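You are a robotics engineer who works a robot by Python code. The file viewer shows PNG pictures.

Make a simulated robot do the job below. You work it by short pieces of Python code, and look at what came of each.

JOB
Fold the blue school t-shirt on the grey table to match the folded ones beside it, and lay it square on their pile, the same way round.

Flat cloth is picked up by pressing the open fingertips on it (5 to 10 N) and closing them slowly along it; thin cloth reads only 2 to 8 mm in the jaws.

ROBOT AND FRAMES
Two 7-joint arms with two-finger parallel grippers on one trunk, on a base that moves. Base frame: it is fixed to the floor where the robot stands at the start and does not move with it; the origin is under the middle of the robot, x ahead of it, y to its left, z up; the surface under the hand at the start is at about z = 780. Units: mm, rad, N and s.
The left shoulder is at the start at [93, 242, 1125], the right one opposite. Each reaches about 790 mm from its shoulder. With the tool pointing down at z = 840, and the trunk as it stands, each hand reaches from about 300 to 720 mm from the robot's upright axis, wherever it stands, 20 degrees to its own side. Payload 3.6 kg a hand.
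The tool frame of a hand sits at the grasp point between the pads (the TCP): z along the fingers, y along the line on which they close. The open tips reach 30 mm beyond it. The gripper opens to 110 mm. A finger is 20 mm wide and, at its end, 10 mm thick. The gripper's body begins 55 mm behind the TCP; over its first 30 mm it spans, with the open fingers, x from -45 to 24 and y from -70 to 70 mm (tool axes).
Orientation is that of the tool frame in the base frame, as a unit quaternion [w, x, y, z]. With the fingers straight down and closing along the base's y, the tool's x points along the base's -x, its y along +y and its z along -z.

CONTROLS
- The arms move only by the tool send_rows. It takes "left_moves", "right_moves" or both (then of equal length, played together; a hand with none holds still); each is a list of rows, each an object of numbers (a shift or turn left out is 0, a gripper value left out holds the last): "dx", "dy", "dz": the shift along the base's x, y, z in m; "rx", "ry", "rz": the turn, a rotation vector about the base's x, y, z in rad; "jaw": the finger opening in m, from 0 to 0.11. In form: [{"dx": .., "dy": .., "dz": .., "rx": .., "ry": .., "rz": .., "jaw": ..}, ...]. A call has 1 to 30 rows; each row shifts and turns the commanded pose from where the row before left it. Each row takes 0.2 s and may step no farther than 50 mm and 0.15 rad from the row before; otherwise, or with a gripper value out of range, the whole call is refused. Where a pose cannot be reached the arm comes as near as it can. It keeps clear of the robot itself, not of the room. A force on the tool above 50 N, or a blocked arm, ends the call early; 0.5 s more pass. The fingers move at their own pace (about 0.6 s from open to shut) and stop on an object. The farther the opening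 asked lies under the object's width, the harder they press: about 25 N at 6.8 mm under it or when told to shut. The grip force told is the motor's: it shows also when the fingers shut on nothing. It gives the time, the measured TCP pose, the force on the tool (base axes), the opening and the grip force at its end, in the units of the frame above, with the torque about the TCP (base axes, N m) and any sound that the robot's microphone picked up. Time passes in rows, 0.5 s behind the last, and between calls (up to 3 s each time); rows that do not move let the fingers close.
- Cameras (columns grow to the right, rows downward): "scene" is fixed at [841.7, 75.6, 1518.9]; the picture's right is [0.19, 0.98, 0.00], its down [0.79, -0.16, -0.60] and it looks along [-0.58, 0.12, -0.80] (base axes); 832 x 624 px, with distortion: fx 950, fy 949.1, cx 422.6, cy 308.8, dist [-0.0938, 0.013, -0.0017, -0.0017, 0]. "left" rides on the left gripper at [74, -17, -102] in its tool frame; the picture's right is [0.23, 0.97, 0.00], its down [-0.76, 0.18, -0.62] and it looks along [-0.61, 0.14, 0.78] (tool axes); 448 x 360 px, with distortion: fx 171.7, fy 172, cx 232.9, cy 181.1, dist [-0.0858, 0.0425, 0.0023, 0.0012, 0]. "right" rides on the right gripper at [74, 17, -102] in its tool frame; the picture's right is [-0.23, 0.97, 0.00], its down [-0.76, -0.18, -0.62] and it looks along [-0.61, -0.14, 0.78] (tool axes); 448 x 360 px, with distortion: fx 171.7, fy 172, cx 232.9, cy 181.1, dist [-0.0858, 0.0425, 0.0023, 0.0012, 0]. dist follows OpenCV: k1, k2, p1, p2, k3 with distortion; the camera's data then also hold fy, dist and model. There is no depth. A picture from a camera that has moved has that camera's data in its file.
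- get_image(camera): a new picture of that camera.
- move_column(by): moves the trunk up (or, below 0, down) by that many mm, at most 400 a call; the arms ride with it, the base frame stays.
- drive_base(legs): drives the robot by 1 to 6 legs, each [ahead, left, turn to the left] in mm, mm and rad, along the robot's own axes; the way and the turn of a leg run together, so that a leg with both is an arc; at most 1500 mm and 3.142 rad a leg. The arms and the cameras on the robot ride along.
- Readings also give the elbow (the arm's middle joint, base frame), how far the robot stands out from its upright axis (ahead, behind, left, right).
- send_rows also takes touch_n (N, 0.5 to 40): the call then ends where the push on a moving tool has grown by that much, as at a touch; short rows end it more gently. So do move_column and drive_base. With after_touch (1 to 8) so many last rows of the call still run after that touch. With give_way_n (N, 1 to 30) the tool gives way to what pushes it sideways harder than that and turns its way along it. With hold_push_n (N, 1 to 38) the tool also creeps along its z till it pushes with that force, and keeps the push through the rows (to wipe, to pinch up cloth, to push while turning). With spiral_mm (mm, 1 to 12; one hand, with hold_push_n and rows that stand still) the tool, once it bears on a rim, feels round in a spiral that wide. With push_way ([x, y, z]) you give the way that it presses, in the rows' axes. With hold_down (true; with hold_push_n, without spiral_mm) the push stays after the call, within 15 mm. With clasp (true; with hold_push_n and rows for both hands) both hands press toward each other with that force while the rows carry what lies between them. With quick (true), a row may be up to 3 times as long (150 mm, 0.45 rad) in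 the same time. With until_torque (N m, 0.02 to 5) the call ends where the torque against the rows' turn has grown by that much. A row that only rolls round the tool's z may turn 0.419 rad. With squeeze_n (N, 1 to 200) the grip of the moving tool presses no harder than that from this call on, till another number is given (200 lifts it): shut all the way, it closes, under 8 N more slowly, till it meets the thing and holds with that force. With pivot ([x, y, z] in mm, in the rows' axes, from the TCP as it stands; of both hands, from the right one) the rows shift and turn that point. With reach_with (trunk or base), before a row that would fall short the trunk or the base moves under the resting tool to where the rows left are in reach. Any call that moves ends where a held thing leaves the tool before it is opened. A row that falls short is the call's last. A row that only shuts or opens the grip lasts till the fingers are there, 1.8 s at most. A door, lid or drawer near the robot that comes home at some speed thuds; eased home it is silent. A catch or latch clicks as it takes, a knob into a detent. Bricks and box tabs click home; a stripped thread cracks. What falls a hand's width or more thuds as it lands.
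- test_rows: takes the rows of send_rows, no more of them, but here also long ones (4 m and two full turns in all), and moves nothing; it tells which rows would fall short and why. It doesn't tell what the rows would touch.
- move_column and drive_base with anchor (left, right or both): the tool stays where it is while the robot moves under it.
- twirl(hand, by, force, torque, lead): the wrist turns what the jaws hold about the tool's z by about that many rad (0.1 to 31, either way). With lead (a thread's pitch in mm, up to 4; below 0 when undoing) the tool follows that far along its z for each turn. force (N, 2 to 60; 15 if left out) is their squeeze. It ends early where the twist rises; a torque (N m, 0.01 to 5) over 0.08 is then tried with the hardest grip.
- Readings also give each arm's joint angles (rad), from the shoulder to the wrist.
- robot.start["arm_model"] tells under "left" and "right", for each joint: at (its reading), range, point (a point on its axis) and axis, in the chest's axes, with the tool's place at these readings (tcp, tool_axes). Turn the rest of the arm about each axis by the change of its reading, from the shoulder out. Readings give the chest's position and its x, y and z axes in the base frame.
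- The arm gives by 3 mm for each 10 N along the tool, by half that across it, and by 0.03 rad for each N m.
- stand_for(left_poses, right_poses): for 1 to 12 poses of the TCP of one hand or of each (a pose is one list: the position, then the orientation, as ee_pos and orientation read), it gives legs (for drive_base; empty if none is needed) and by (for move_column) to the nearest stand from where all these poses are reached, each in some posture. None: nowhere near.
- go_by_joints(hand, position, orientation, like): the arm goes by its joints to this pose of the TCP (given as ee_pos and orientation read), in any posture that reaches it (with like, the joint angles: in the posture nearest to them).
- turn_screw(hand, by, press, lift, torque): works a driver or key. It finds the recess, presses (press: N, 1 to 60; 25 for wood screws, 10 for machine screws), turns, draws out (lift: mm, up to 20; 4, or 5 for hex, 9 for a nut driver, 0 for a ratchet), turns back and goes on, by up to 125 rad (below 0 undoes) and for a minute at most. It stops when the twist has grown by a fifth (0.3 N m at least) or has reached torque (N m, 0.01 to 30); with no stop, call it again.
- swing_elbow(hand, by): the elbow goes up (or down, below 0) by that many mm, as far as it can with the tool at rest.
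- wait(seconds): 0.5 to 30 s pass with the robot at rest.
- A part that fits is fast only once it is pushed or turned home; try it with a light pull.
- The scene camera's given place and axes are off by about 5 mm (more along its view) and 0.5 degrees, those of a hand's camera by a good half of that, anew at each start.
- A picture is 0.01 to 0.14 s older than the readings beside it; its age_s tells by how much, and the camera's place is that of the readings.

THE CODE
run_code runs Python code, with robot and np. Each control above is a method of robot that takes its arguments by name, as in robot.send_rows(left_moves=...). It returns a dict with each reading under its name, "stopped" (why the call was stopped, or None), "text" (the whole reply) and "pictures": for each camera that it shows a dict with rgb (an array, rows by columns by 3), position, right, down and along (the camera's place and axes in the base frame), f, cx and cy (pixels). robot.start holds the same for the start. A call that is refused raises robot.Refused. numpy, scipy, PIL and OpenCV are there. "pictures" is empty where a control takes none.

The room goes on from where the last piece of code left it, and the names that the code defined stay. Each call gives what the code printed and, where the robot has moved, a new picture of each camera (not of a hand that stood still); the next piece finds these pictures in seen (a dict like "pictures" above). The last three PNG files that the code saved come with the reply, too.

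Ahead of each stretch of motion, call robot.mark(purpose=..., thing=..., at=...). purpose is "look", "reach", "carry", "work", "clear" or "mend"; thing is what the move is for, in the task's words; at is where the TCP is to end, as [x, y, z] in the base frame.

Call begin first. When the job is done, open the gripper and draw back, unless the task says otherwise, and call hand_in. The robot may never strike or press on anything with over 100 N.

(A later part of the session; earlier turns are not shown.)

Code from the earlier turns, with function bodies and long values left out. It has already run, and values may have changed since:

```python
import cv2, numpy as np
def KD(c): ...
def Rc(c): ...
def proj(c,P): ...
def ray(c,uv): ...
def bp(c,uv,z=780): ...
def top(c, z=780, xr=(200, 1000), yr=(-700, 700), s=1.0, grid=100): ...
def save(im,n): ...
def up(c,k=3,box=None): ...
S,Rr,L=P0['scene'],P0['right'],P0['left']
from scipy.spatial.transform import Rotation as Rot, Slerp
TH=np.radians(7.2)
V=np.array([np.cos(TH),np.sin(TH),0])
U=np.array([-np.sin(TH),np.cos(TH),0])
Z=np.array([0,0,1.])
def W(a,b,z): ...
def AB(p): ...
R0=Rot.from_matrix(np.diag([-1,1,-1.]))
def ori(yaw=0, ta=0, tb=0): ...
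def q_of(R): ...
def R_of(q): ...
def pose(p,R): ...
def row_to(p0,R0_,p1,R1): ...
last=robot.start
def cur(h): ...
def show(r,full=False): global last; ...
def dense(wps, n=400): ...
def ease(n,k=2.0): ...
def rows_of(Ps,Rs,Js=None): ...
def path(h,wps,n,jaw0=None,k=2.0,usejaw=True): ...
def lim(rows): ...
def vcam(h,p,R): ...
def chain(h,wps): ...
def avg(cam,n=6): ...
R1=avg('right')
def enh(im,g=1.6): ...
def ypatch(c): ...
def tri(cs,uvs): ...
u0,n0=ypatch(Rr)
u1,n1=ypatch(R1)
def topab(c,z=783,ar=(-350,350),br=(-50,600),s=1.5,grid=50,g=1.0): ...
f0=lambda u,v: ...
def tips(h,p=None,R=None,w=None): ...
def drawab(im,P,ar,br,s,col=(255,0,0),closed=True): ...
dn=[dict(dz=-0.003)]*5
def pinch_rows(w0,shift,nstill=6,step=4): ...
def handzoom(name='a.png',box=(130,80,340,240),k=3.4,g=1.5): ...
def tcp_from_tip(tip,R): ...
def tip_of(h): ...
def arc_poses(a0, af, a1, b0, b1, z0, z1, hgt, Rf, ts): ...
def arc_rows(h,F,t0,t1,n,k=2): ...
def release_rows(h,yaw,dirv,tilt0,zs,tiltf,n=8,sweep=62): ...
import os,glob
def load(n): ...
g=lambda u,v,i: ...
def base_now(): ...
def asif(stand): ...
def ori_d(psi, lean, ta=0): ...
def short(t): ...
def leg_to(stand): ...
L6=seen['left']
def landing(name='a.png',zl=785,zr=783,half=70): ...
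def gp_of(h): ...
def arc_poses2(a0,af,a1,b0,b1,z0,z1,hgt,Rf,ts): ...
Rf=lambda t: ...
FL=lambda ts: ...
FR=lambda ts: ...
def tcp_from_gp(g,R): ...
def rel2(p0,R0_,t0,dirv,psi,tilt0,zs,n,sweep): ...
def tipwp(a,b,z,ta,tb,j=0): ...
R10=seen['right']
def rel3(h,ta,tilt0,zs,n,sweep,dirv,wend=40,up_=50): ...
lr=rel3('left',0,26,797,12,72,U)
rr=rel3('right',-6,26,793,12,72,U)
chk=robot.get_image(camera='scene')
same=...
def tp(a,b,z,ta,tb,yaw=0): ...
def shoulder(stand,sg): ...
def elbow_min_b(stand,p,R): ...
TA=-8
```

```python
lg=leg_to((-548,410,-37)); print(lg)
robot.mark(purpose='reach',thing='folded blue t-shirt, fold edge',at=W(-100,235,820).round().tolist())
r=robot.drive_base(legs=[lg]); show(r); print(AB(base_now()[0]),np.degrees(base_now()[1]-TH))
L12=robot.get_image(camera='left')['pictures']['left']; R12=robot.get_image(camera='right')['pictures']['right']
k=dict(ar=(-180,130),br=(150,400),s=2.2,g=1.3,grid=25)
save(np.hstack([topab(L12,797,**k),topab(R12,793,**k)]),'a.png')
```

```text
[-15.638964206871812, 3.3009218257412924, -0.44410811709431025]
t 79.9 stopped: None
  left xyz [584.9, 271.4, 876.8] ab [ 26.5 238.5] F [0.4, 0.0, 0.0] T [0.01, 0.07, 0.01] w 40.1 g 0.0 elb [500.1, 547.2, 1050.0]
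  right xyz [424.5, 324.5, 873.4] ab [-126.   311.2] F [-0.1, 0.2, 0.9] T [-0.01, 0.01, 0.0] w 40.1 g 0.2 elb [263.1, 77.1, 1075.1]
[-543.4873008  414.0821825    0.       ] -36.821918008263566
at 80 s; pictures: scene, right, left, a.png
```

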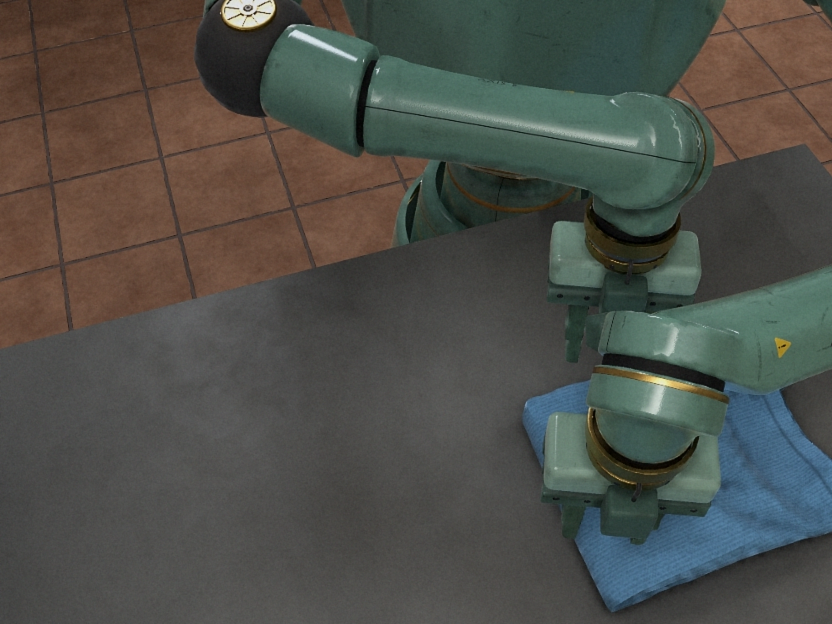

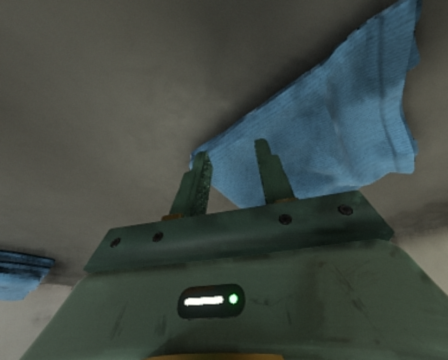

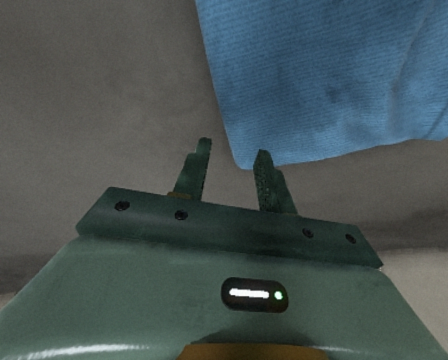

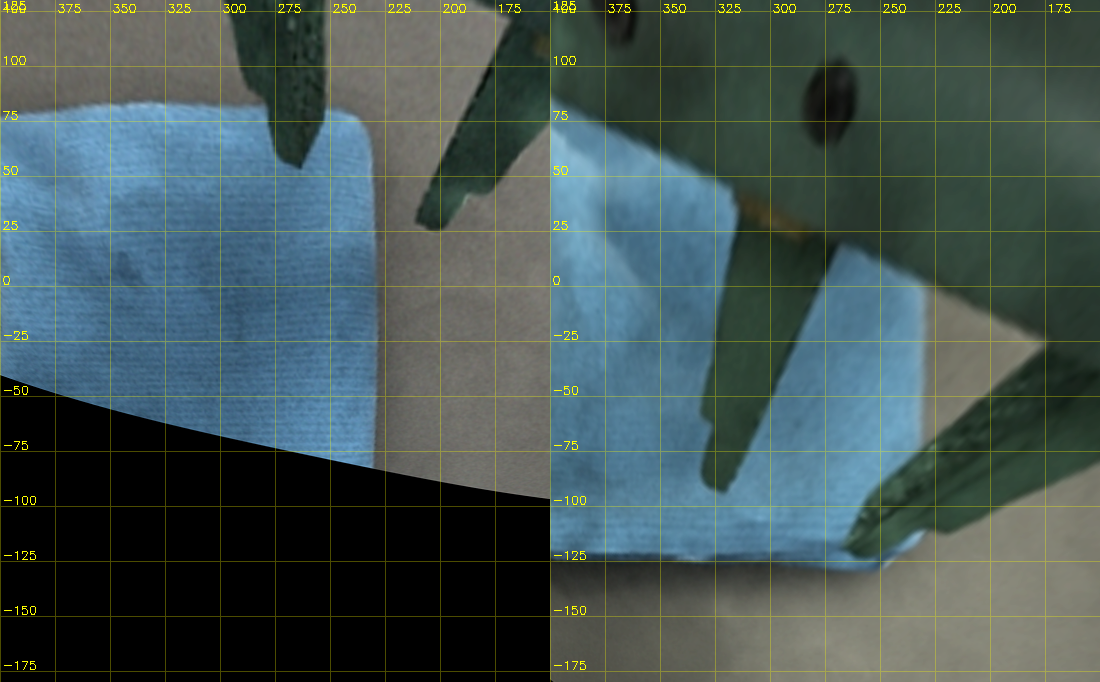

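```python
lr=path('left',[tipwp(57,242,818,0,-6,44)],6,k=1.5)
rr=path('right',[tipwp(-98,244,814,-8,-6,44)],6,k=1.5)
print(lim(lr),lim(rr),short(robot.test_rows(left_moves=lr+[dict(dz=-0.03)],right_moves=rr+[dict(dz=-0.03)])['text']))
r=robot.send_rows(left_moves=lr,right_moves=rr); show(r)
landing(zl=797,zr=793)
```

```text
(np.float64(9.0), np.float64(0.096)) (np.float64(17.2), np.float64(0.098)) every row is in reach
t 81.5 stopped: None
  left xyz [614.9, 274.7, 847.1] ab [ 56.7 238. ] F [0.0, 0.0, 0.1] T [0.0, 0.01, 0.0] w 43.2 g 0.0 elb [500.0, 519.0, 1051.2]
  right xyz [457.1, 256.6, 842.9] ab [-102.2  239.8] F [-0.4, -0.1, 0.6] T [-0.01, -0.04, 0.0] w 43.2 g 0.0 elb [244.9, 15.2, 1056.0]
at 81 s; pictures: scene, right, left, a.png
```

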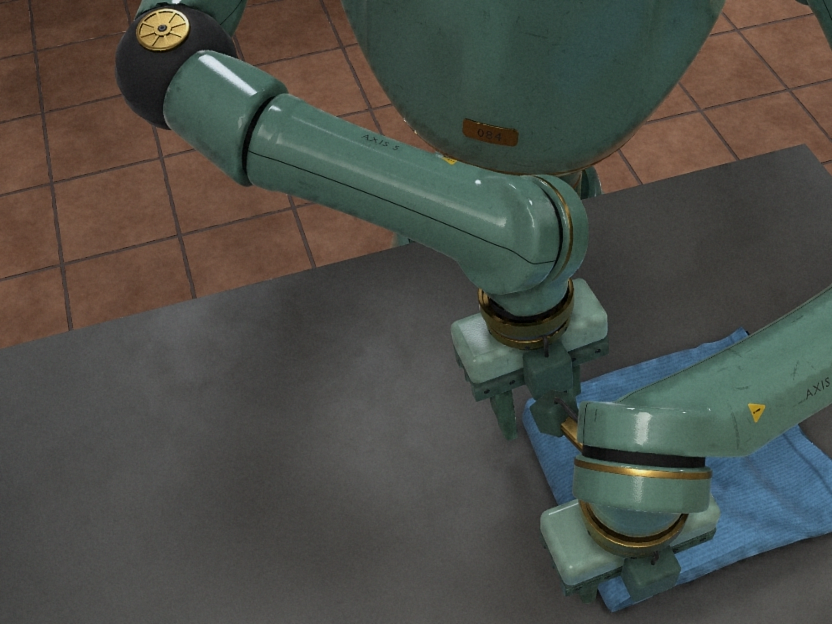

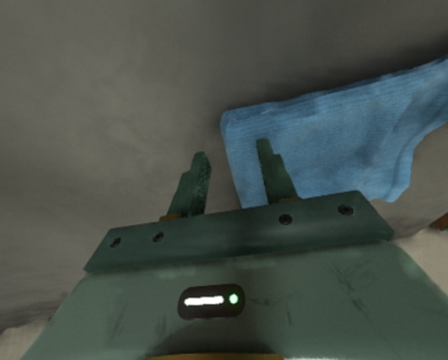

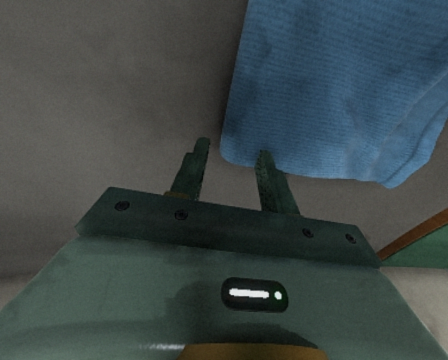

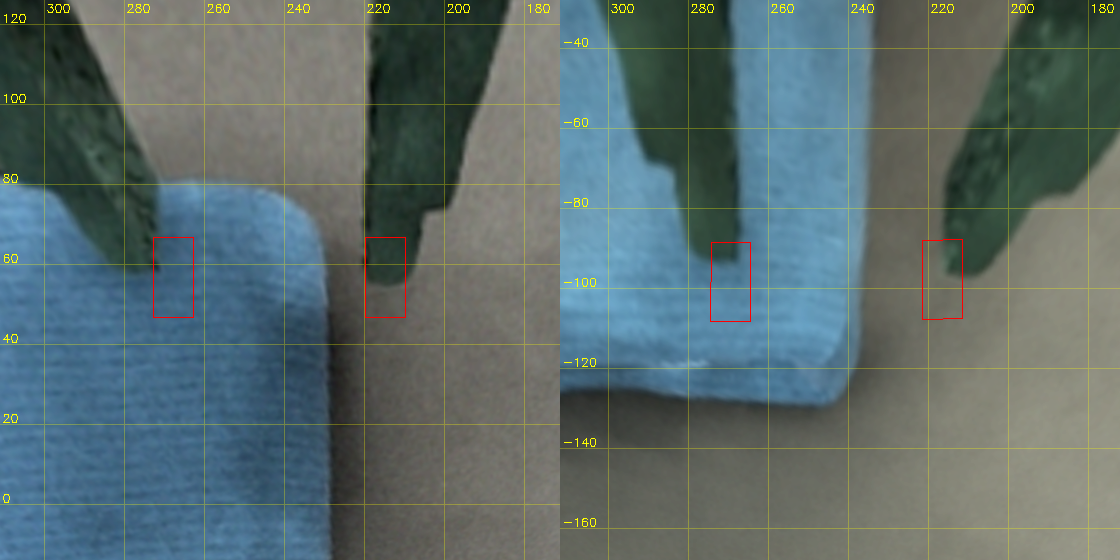

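```python
lr=path('left',[tipwp(57,242,800,0,-6)],3,k=1,usejaw=False)
rr=path('right',[tipwp(-98,249,796,-8,-6)],3,k=1,usejaw=False)
r=robot.send_rows(left_moves=lr+dn,right_moves=rr+dn,touch_n=2.5); show(r)
print(AB(tip_of('left')),AB(tip_of('right')))
pr=pinch_rows(43,21*U,nstill=6)
# the jaws stop near 9 mm: no more shift after that
acc=0
for row in pr:
    if 'jaw' in row and row['jaw']<0.0075: row['dx']=0.; row['dy']=0.
robot.mark(purpose='work',thing='folded blue t-shirt, pinch up fold edge',at=(cur('right')[0]+17*U).round().tolist())
r=robot.send_rows(left_moves=pr,right_moves=pr,hold_push_n=7,push_way=[0,0,-1]); show(r)
print(AB(tip_of('left')),AB(tip_of('right')))
handzoom('b.png',box=(100,20,380,240),k=2.6)
```

```text
t 83.8 stopped: stopped in row 8 (left hand): the force on the tool changed by as much as was asked; the commanded pose now lies on the row's line, as far along as the tool got
  left xyz [615.7, 274.8, 821.8] ab [ 57.5 238. ] F [-0.7, 0.4, 1.8] T [0.02, -0.01, 0.0] w 43.2 g 0.1 elb [495.9, 517.0, 1037.1]
  right xyz [456.3, 262.9, 817.9] ab [-102.2  246.1] F [-0.2, 0.1, 2.2] T [0.02, -0.02, -0.01] w 43.2 g 0.1 elb [243.0, 23.0, 1038.0]
[ 57.43094527 241.03653382 791.95692663] [-98.05052297 249.35118203 788.35569316]
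t 93.2 stopped: None
  left xyz [612.1, 293.7, 820.7] ab [ 56.3 257.2] F [-0.9, -1.0, 7.3] T [0.03, 0.05, 0.01] w 6.8 g 24.6 elb [495.9, 539.0, 1037.0]
  right xyz [453.5, 281.6, 817.5] ab [-102.6  265. ] F [1.2, -1.7, 6.5] T [0.02, 0.0, 0.0] w 8.5 g 19.5 elb [247.1, 36.0, 1038.0]
[ 56.33648699 260.05274064 790.83844041] [-98.30396862 268.23755987 787.97951736]
at 94 s; pictures: scene, right, left, b.png
```

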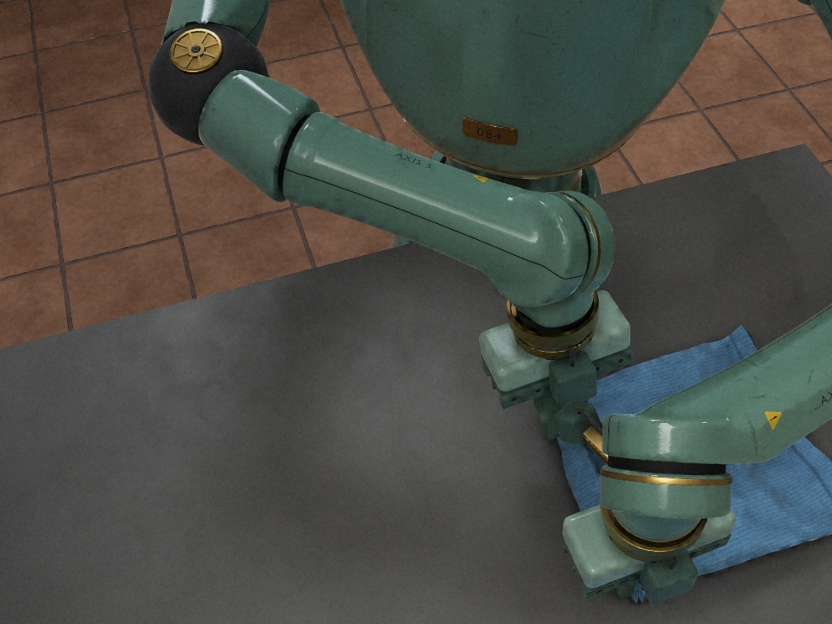

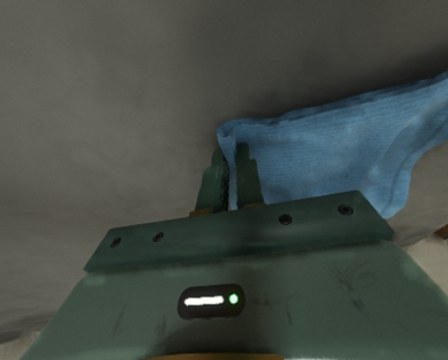

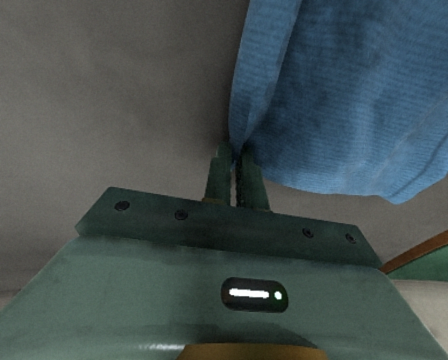

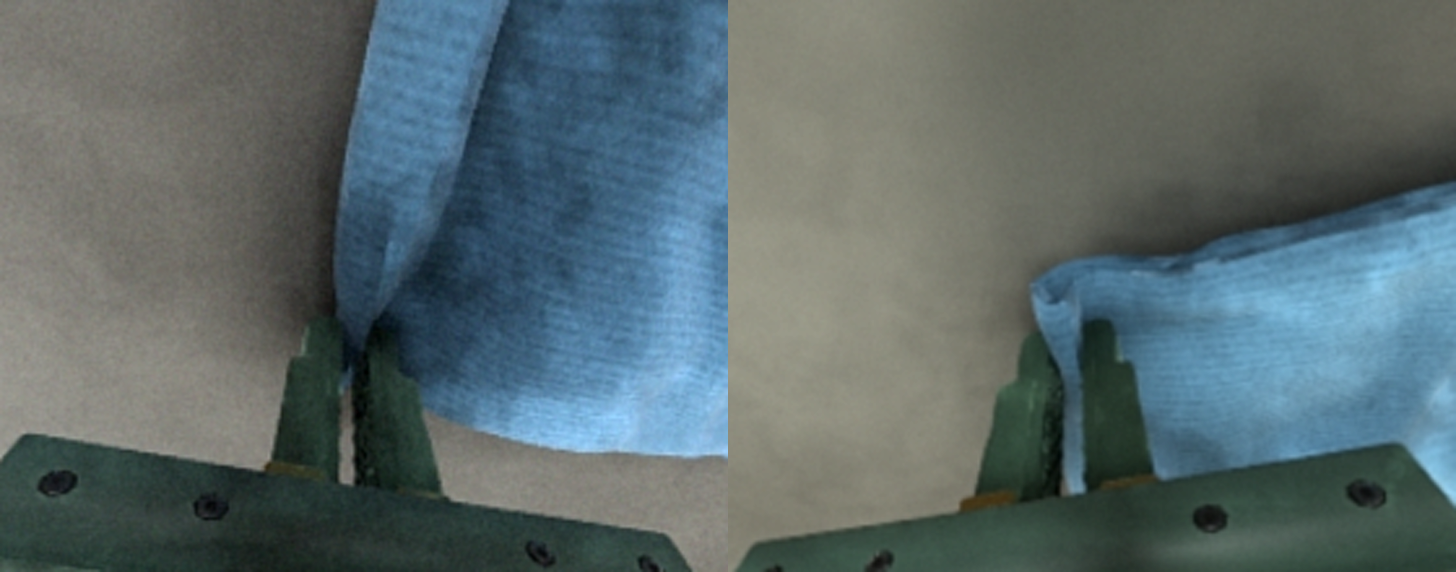

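```python
tl=AB(tip_of('left')); tr=AB(tip_of('right'))
steps=[(0,-20,90,-6),(-4,-62,205,2),(-22,-105,265,14),(-110,-255,297,35)]
lr=path('left',[tipwp(tl[0]+da,tl[1]+db,tl[2]+dz,0,tb) for da,db,dz,tb in steps],24,usejaw=False,k=3)
rr=path('right',[tipwp(tr[0]+da,tr[1]+db,tr[2]+dz,-8,tb) for da,db,dz,tb in steps],24,usejaw=False,k=3)
t=robot.test_rows(left_moves=lr,right_moves=rr)['text']; print(lim(lr),lim(rr),short(t))
if 'every row' in t:
    robot.mark(purpose='carry',thing='folded blue t-shirt to the pile',at=tipwp(-293,-315,848,-8,40)[0].round().tolist())
    r=robot.send_rows(left_moves=lr,right_moves=rr); show(r); print(AB(tip_of('left')),AB(tip_of('right')),AB(r['right_elbow']))
```

```text
(np.float64(24.4), np.float64(0.063)) (np.float64(24.4), np.float64(0.063)) every row is in reach
t 102.7 stopped: None
  left xyz [533.7, 47.2, 1109.5] ab [-52.4  22.4] F [-2.1, 0.5, -0.7] T [-0.06, -0.03, 0.03] w 5.8 g 24.8 elb [482.9, 416.0, 1147.2]
  right xyz [374.2, 35.3, 1106.3] ab [-212.1   30.6] F [1.6, 0.1, -0.2] T [0.09, 0.02, 0.01] w 7.8 g 17.8 elb [129.0, -52.0, 1323.2]
[ -52.53511325    5.40983609 1084.80580421] [-208.30977652   13.46445251 1081.99452589] [-466.34203026  -25.25095674 1323.2       ]
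at 103 s; pictures: scene, right, left
```

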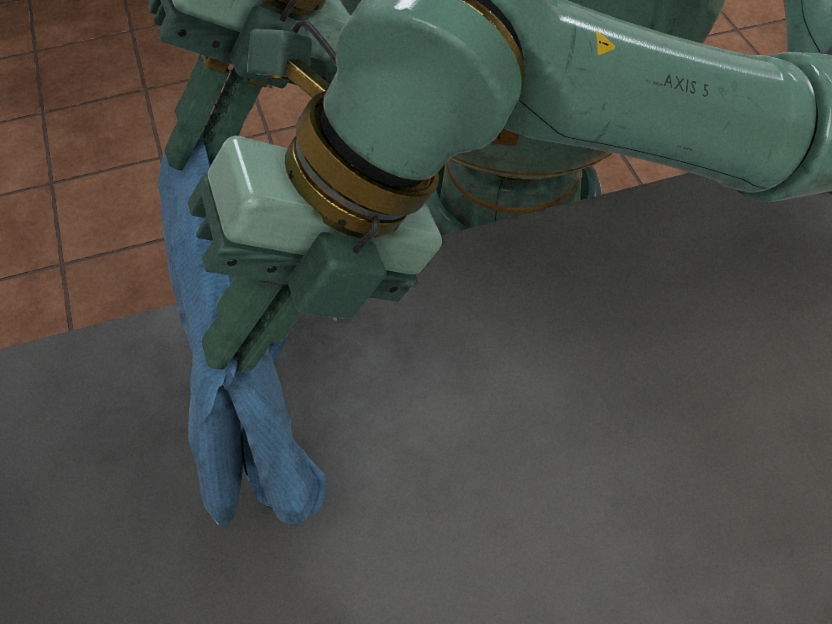

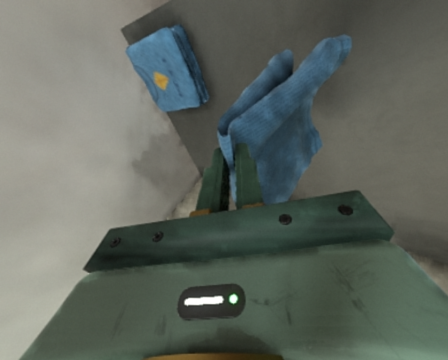

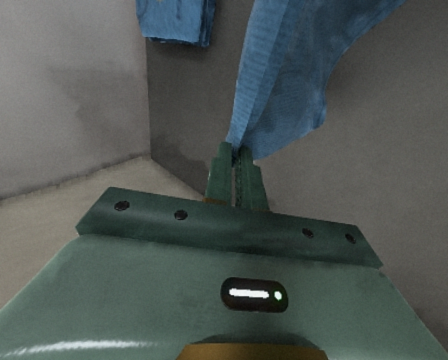

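```python
S13=avg('scene',2);R13=avg('right',4);L13=avg('left',4)
save(enh(up(R13,4,(100,0,380,230)),1.4),'a.png')
save(enh(up(L13,4,(120,0,420,230)),1.4),'b.png')
save(enh(up(S13,3,(130,130,400,560)),1.4),'c.png')
for h,c in (('right',R13),('left',L13)): print(h,AB(c['position']).round(0))
print('wall corner/table',AB(bp(L13,[(150,155),(146,38)],783)).round(0))
```

```text
right [-298.  100. 1170.]
left [-125.   66. 1204.]
wall corner/table [[ 360. -585.  783.]
 [ -96. -569.  783.]]
at 106 s; pictures: a.png, b.png, c.png
```

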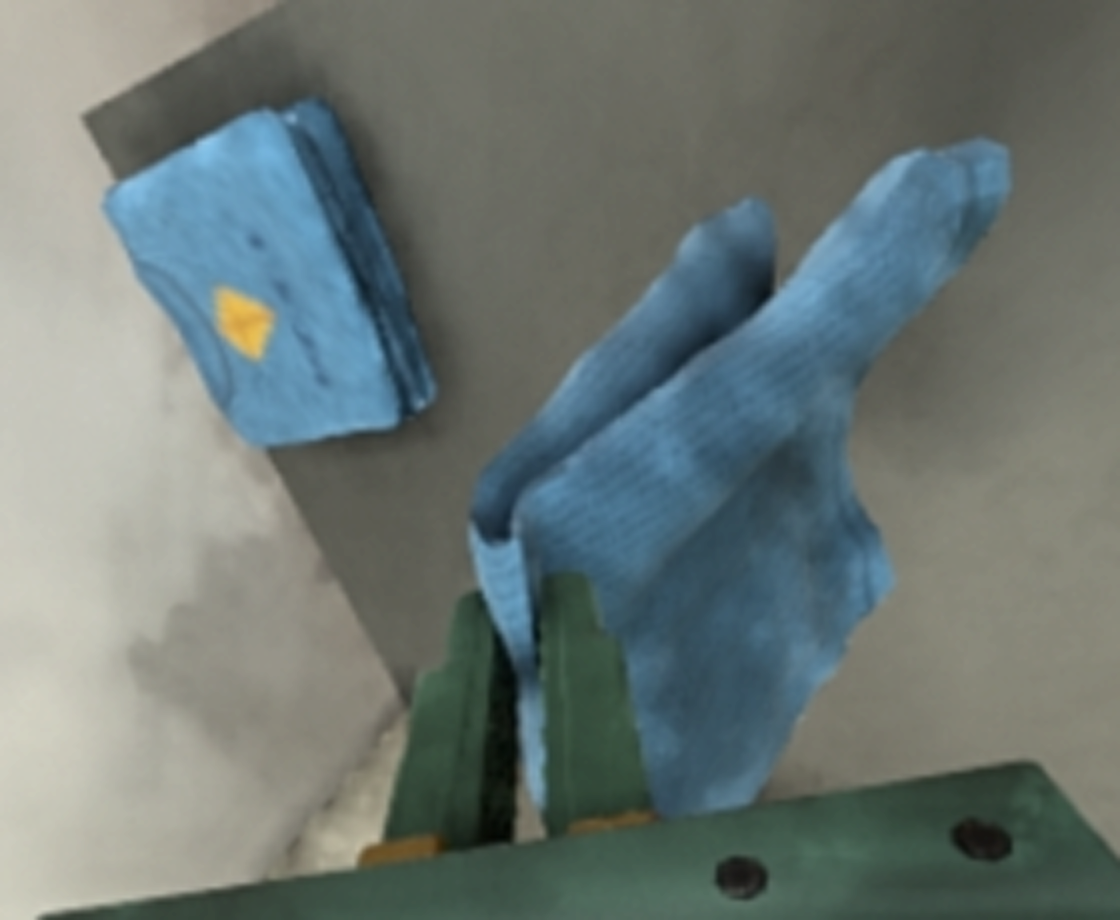

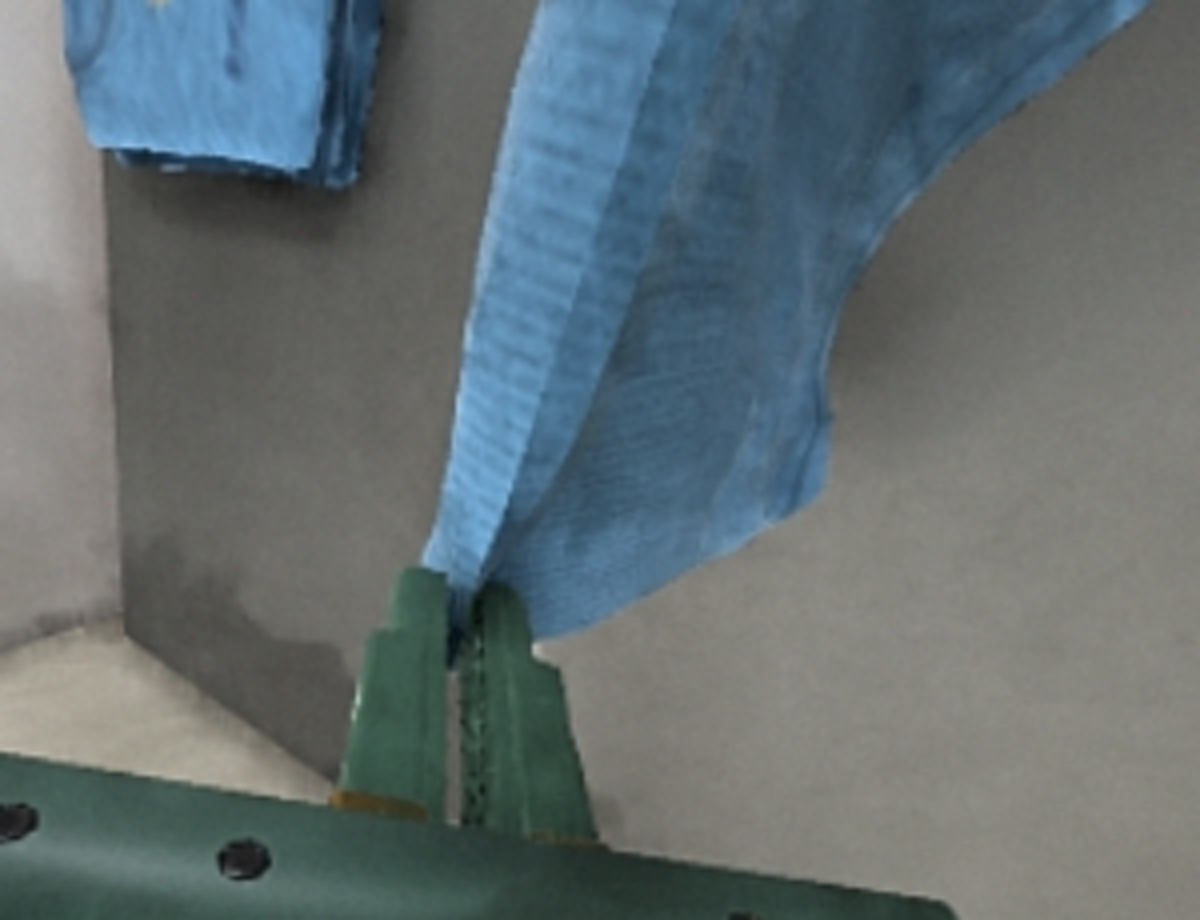

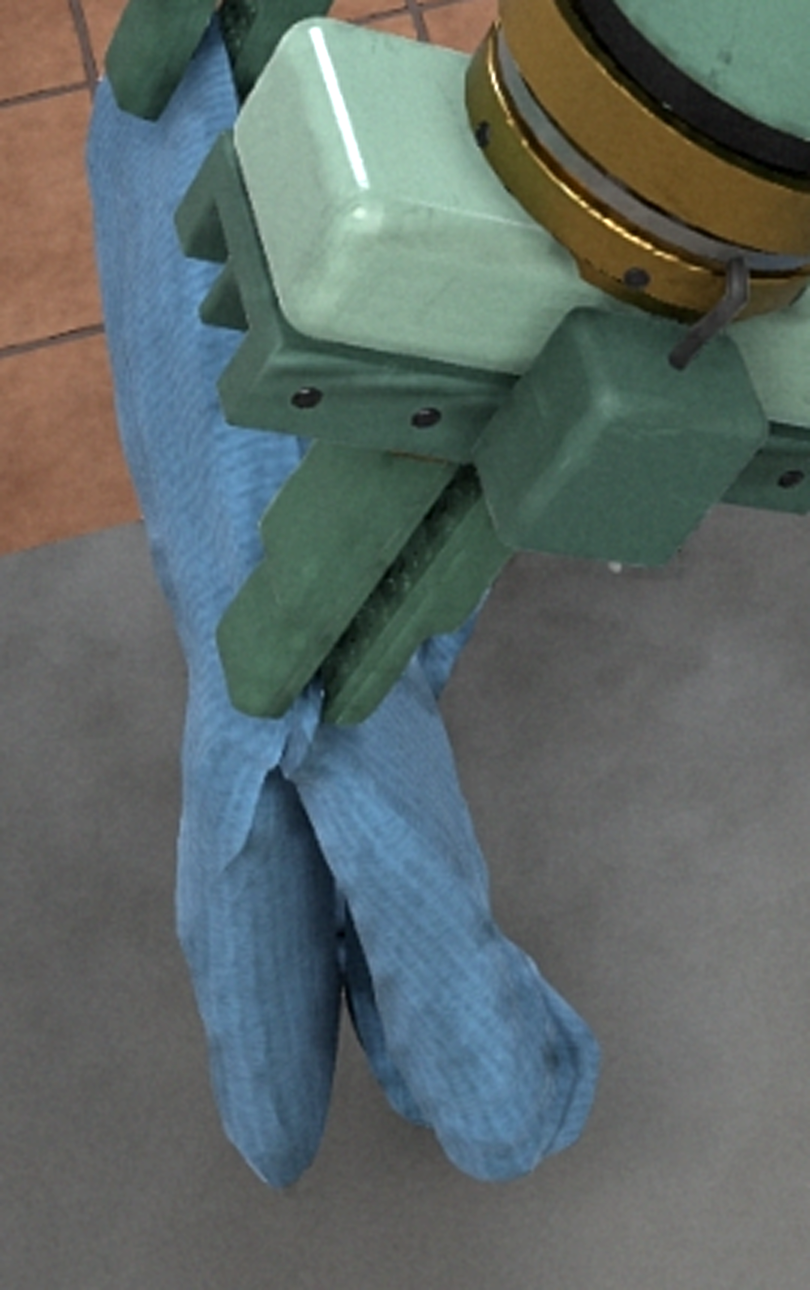

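```python
fs=lambda u,v:(np.array([u,v])+.5)/3-.5+np.array([130,130]); fl=lambda u,v:(np.array([u,v])+.5)/4-.5+np.array([120,0]); fr_=lambda u,v:(np.array([u,v])+.5)/4-.5+np.array([100,0])
p,e=tri([S13,L13],[fs(590,1100),fl(825,490)]); print('far hem',AB(p).round(0),e)
for n,c,uv in [('far hem S',S13,fs(590,1100)),('far hem tube S',S13,fs(500,1178)),('far collar S',S13,fs(280,1185)),('near hem R',R13,fr_(1000,150)),('near hem tube R',R13,fr_(920,150)),('near collar R',R13,fr_(755,200)),('far hem R',R13,fr_(890,580)),('mid hem R',R13,fr_(850,430))]:
    print(n,[AB(bp(c,[uv],z))[0].round(0).tolist() for z in (855,875,895)])
im=R13['rgb'].astype(float); m=((im[...,0]-im[...,2])>35)&(im[...,1]>90); m[:,200:]=0; m[110:]=0; m[:50]=0
yy,xx=np.nonzero(m); u2=np.array([xx.mean(),yy.mean()]); p,e=tri([Rr,R1,R13],[u0,u1,u2]); print('kite',AB(p).round(1),e, AB(bp(R13,[u2],831)).round(1),AB(bp(R1,[u1],831)).round(1))
k=dict(ar=(-370,-40),br=(-600,-230),s=2,g=1.4)
save(np.hstack([topab(R13,828,**k),topab(R13,782,**k)]),'a.png')
```

```text
far hem [-65.  45. 853.] [4.68, 2.05]
far hem S [[-65.0, 42.0, 855.0], [-55.0, 41.0, 875.0], [-45.0, 40.0, 895.0]]
far hem tube S [[-51.0, 15.0, 855.0], [-42.0, 15.0, 875.0], [-32.0, 15.0, 895.0]]
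far collar S [[-66.0, -38.0, 855.0], [-56.0, -37.0, 875.0], [-47.0, -35.0, 895.0]]
near hem R [[-234.0, 62.0, 855.0], [-238.0, 64.0, 875.0], [-242.0, 67.0, 895.0]]
near hem tube R [[-238.0, 38.0, 855.0], [-242.0, 42.0, 875.0], [-246.0, 46.0, 895.0]]
near collar R [[-233.0, -19.0, 855.0], [-237.0, -11.0, 875.0], [-241.0, -4.0, 895.0]]
far hem R [[-58.0, 45.0, 855.0], [-74.0, 49.0, 875.0], [-89.0, 52.0, 895.0]]
mid hem R [[-138.0, 21.0, 855.0], [-149.0, 26.0, 875.0], [-159.0, 31.0, 895.0]]
kite [-212.9 -406.9  841. ] [0.57, 0.49, 0.31] [[-209.5 -423.4  831. ]] [[-211.8 -416.2  831. ]]
at 106 s; pictures: a.png
```

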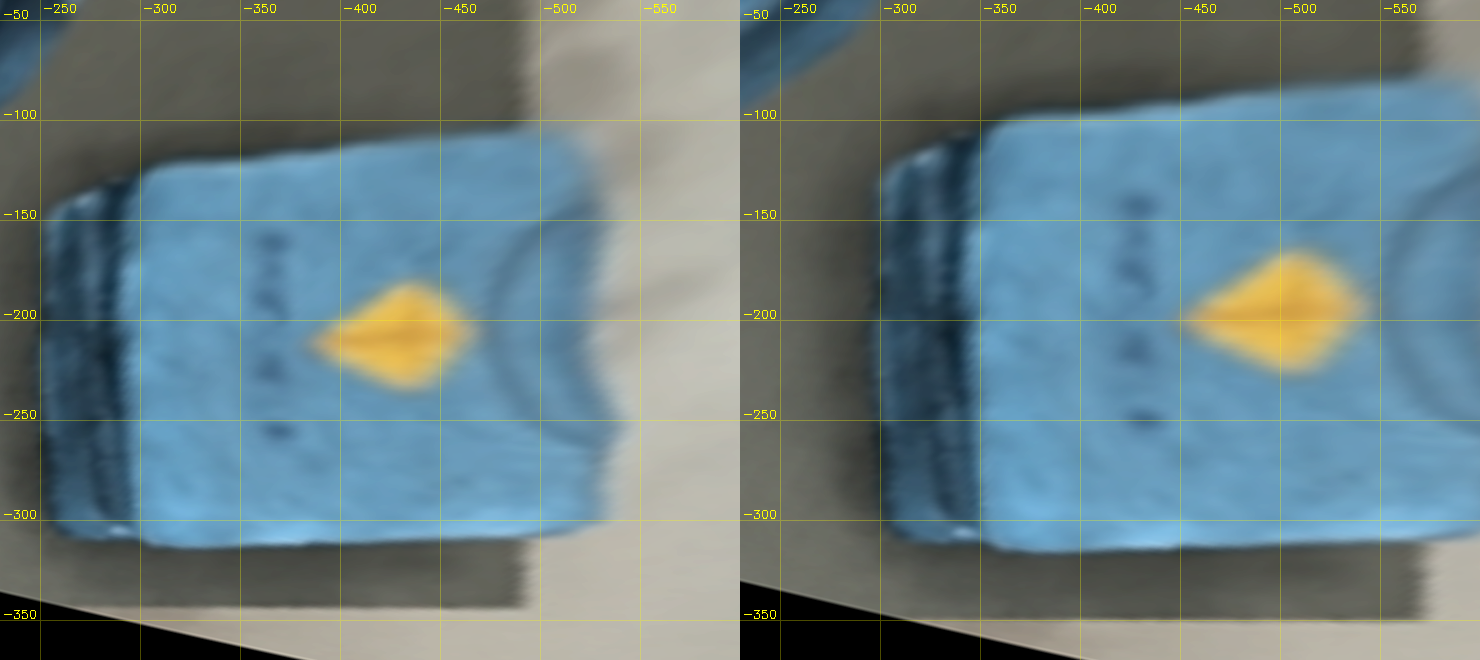

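```python
import re
fsn=sorted(x[:-4] for x in os.listdir('pics') if x.endswith('.png'))
def bearing(c,uvs):
    d=ray(c,uvs); d2=np.c_[d@V,d@U]; d2/=np.linalg.norm(d2,axis=1,keepdims=True); return AB(c['position'])[:2],d2
for c,uvs in ((L13,[(20,198),(70,180),(125,161)]),(R10,[(10,254),(40,245),(65,238)])):
    o,d2=bearing(c,uvs); print(o.round(0),[round(float(o[1]+dd[1]*(aa-o[0])/dd[0])) for dd in d2 for aa in (380,420)])
print('back wall',AB(bp(L6,[(440,92),(400,128),(362,172)],783)).round(0))
s2=(-620,-25,np.degrees(base_now()[1]-TH)); b0=AB(base_now()[0]); da=s2[0]-b0[0]; db=s2[1]-b0[1]; print(da,db)
f2=asif(s2)
tl=AB(tip_of('left')); tr=AB(tip_of('right'))
up_l=tp(tl[0]+6,tl[1]+2,1110,0,37,3); up_r=tp(tr[0]+8,tr[1]-6,1107,-8,37,3)
for bs,lean in ((-570,40),(-570,45),(-560,42)):
    lw=[up_l]+[f2(*tp(-134-0.052*(b+321),b+1,z+3,0,lean,3)) for b,z in [(bs,1095),(bs,1060),(-490,1040),(-400,960),(-321,850)]]
    rw=[up_r]+[f2(*tp(-289-0.052*(b+321),b,z,-8,lean,3)) for b,z in [(bs,1095),(bs,1060),(-490,1040),(-400,960),(-321,850)]]
    print(bs,lean,elbow_min_b(s2,*tp(-276,bs,1060,-8,lean,3)),robot.test_rows(left_moves=chain('left',lw),right_moves=chain('right',rw))['text'].replace('with reach_with the robot looks for a place from which the rows are in reach','')[:500])
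print(last['right_joint angles'])
```

```text
[-125.   66.] [-613, -667, -627, -681, -631, -686]
[-193.  390.] [-958, -1052, -821, -906, -691, -766]
back wall [[360. 502. 783.]
 [352. 465. 783.]
 [348. 401. 783.]]
-76.51269919549918 -439.0821825003318
-570 40 -555 left hand would fall short: row 2, 3 (row 2: the arm is stretched; short by 26.0 mm and 0.017 rad; another posture of the arm reaches the last pose; )
right hand would fall short: row 2 (row 2: joint 7 at its end (1 is at the shoulder); short by 126.0 mm and 0.052 rad; another posture of the arm reaches the last pose; )
-570 45 -553 left hand would fall short: row 2 (row 2: the arm is stretched; short by 8.0 mm and 0.0 rad; another posture of the arm reaches the last pose; )
right hand would fall short: row 2 (row 2: joint 7 at its end (1 is at the shoulder); short by 102.0 mm and 0.105 rad; another posture of the arm reaches the last pose; )
-560 42 -552 left hand would fall short: row 2 (row 2: the arm is stretched; short by 7.0 mm and 0.0 rad; another posture of the arm reaches the last pose; )
right hand would fall short: row 2 (row 2: joint 7 at its end (1 is at the shoulder); short by 125.0 mm and 0.087 rad; another posture of the arm reaches the last pose; )
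[2.517, 0.286, -1.943, 1.868, -2.096, 1.965, -3.016]
at 106 s; pictures: scene
```

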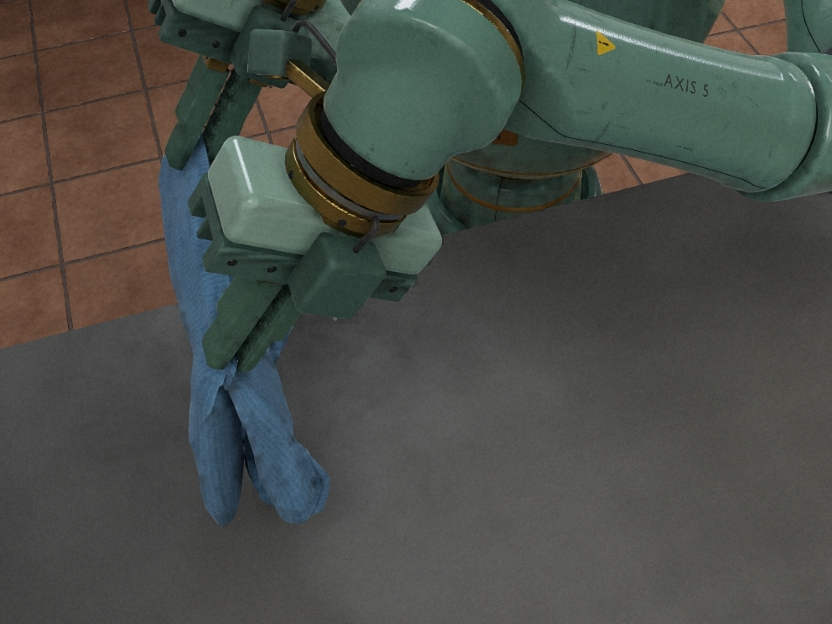

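```python
def tq(a,b,z,ta,tb,yaw):
    R=ori(yaw,ta,tb); return (tcp_from_tip(W(a,b,z),R),R)
aL=lambda b:-134-0.052*(b+321); aR=lambda b:-289-0.052*(b+321)
clean=lambda t:re.sub(r'; (another|the last pose|with reach|no clear)[^)]*','',t)[:300]
for s2 in [(-615,-30,-48),(-625,-45,-50),(-610,-35,-45),(-620,-50,-54)]:
  f2=asif(s2)
  for yw in (-15,-25):
    bs=-565
    way=[(-500,1095,40,yw*0.7),(bs,1085,42,yw),(bs,1060,42,yw),(-490,1042,42,yw*.7),(-400,965,42,yw*.3),(-321,850,42,3),(-270,852,28,3),(-240,930,15,3)]
    up_l=tq(tl[0],tl[1],1108,0,37,0); up_r=tq(tr[0]+2,tr[1],1105,-8,37,-5)
    lw=[up_l]+[f2(*tq(aL(b),b+1,z+3,0,ln,3)) for b,z,ln,y in way]
    rw=[up_r]+[f2(*tq(aR(b),b,z,-8,ln,y)) for b,z,ln,y in way]
    print(s2,yw,elbow_min_b(s2,*tq(aR(bs),bs,1060,-8,42,yw)),clean(robot.test_rows(left_moves=chain('left',lw),right_moves=chain('right',rw))['text']))
```

```text
(-615, -30, -48) -15 -524 every row is in reach
(-615, -30, -48) -25 -524 every row is in reach
(-625, -45, -50) -15 -523 every row is in reach
(-625, -45, -50) -25 -523 every row is in reach
(-610, -35, -45) -15 -541 every row is in reach
(-610, -35, -45) -25 -541 every row is in reach
(-620, -50, -54) -15 -513 right hand would fall short: row 7 (row 7: joint 2, 5 at its end (1 is at the shoulder); short by 13.0 mm and 0.017 rad)
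(-620, -50, -54) -25 -513 right hand would fall short: row 7 (row 7: joint 2, 5 at its end (1 is at the shoulder); short by 13.0 mm and 0.017 rad)
at 106 s; pictures: scene
```

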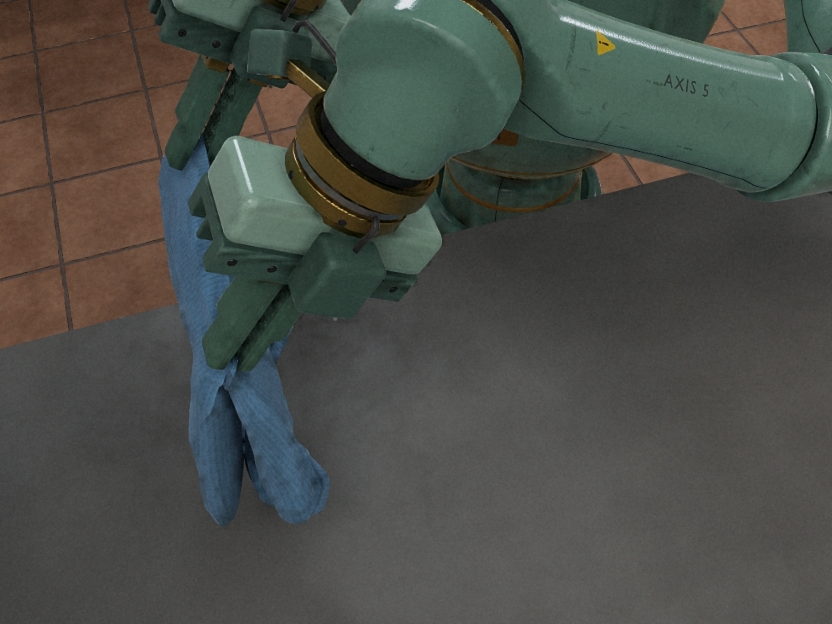

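```python
s2=(-615,-30,-48); f2=asif(s2)
bs=-470
pl_,Rl_=f2(*tq(aL(bs)-1.5,bs+1,1110,0,39,3)); pr_,Rr_=f2(*tq(aR(bs),bs,1107,-8,39,-10))
lr=path('left',[(pl_,Rl_,0)],8,usejaw=False); rr=path('right',[(pr_,Rr_,0)],8,usejaw=False)
t=robot.test_rows(left_moves=lr,right_moves=rr)['text']; print(lim(lr),lim(rr),clean(t))
if 'every row' in t:
    r=robot.send_rows(left_moves=lr,right_moves=rr); show(r)
    if r['stopped'] is None and min(r['left_gripper_width'],r['right_gripper_width'])>3:
        eb=AB(f2(np.array(r['right_elbow']),R0)[0]) # not used for motion
        p0,h0=base_now(); D=Rot.from_rotvec(Z*(TH+np.radians(s2[2])-h0)); e2=AB(W(s2[0],s2[1],0)+D.apply(np.array(r['right_elbow'])-p0)); print('elbow after drive',e2.round(0))
        if e2[1]>-535:
            lg=leg_to(s2); print(lg)
            r=robot.drive_base(legs=[lg]); show(r); print(AB(base_now()[0]),np.degrees(base_now()[1]-TH),AB(tip_of('left')),AB(tip_of('right')),AB(r['right_elbow']))
```

```text
(np.float64(17.2), np.float64(0.042)) (np.float64(14.1), np.float64(0.022)) every row is in reach
t 108.2 stopped: None
  left xyz [591.9, 130.0, 1133.6] ab [15.7 97.3] F [-2.0, 0.0, -0.6] T [-0.07, -0.1, 0.01] w 5.8 g 25.3 elb [505.0, 495.9, 1147.1]
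  right xyz [442.7, 79.7, 1130.5] ab [-138.6   66.1] F [0.8, 0.0, -0.1] T [0.16, 0.01, 0.08] w 7.8 g 17.0 elb [167.0, -0.9, 1324.0]
elbow after drive [-572. -439. 1324.]
[247.10037655756796, -376.70599889292123, -0.19509433481368654]
t 112.8 stopped: None
  left xyz [523.0, -426.4, 1133.4] ab [-122.4 -446.1] F [-1.4, 0.4, -0.3] T [-0.04, 0.0, 0.01] w 5.8 g 24.9 elb [508.0, -50.9, 1147.0]
  right xyz [367.2, -447.2, 1130.4] ab [-279.6 -447.2] F [0.9, 0.0, 0.2] T [0.16, 0.02, 0.09] w 7.5 g 17.5 elb [81.0, -474.0, 1324.1]
[-610.94880727  -30.56885499    0.        ] -47.650820336236116 [-122.27090158 -465.0383614  1110.14984314] [-275.74558819 -466.12529377 1107.44503598] [-566.85416048 -437.90736548 1324.1       ]
at 113 s; pictures: scene, right, left
```

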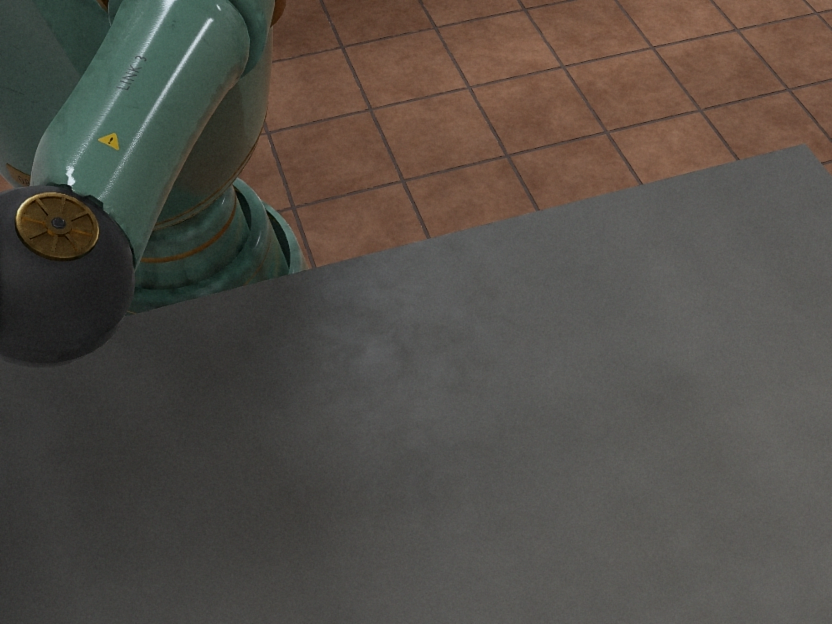

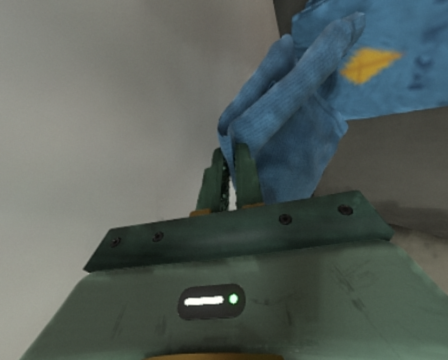

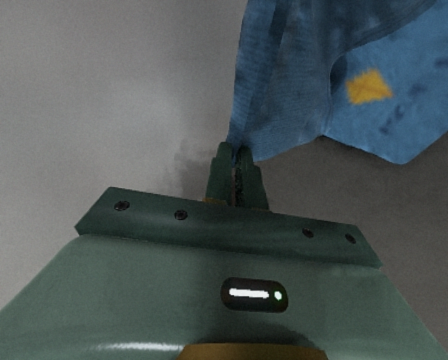

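```python
R14=avg('right',4);L14=avg('left',4)
def kite(c,box):
    im=c['rgb'].astype(float); m=((im[...,0]-im[...,2])>35)&(im[...,1]>70); M=np.zeros_like(m); M[box[1]:box[3],box[0]:box[2]]=1; m&=M
    yy,xx=np.nonzero(m); return np.array([xx.mean(),yy.mean()])
kr=kite(R14,(320,30,420,100)); kl=kite(L14,(330,55,410,120))
for n,cs,us in [('R14+R1',[R14,R1],[kr,u1]),('R14+R0',[R14,Rr],[kr,u0]),('R14+R13',[R14,R13],[kr,u2]),('R14+L14',[R14,L14],[kr,kl])]:
    p,e=tri(cs,us); print(n,AB(p).round(1),e)
print(AB(bp(R14,[kr],832)).round(1),AB(bp(L14,[kl],835)).round(1),AB(R14['position']).round(0),AB(L14['position']).round(0))
k=dict(ar=(-370,-40),br=(-620,-250),s=2,g=1.4)
save(np.hstack([topab(L14,830,**k),topab(R14,828,**k)]),'a.png')
save(np.hstack([enh(up(c,3,(180,0,448,220)),1.4) for c in (L14,R14)]),'b.png')
```

```text
R14+R1 [-212.8 -414.1  832.9] [0.73, 0.52]
R14+R0 [-213.1 -413.9  833.1] [0.53, 0.27]
R14+R13 [-213.  -413.5  836.5] [1.63, 0.78]
R14+L14 [-209.2 -417.4  821.3] [1.6, 1.21]
[[-213.3 -413.9  832. ]] [[-209.1 -418.8  835. ]] [-360. -363. 1181.] [-195. -399. 1226.]
at 114 s; pictures: a.png, b.png
```

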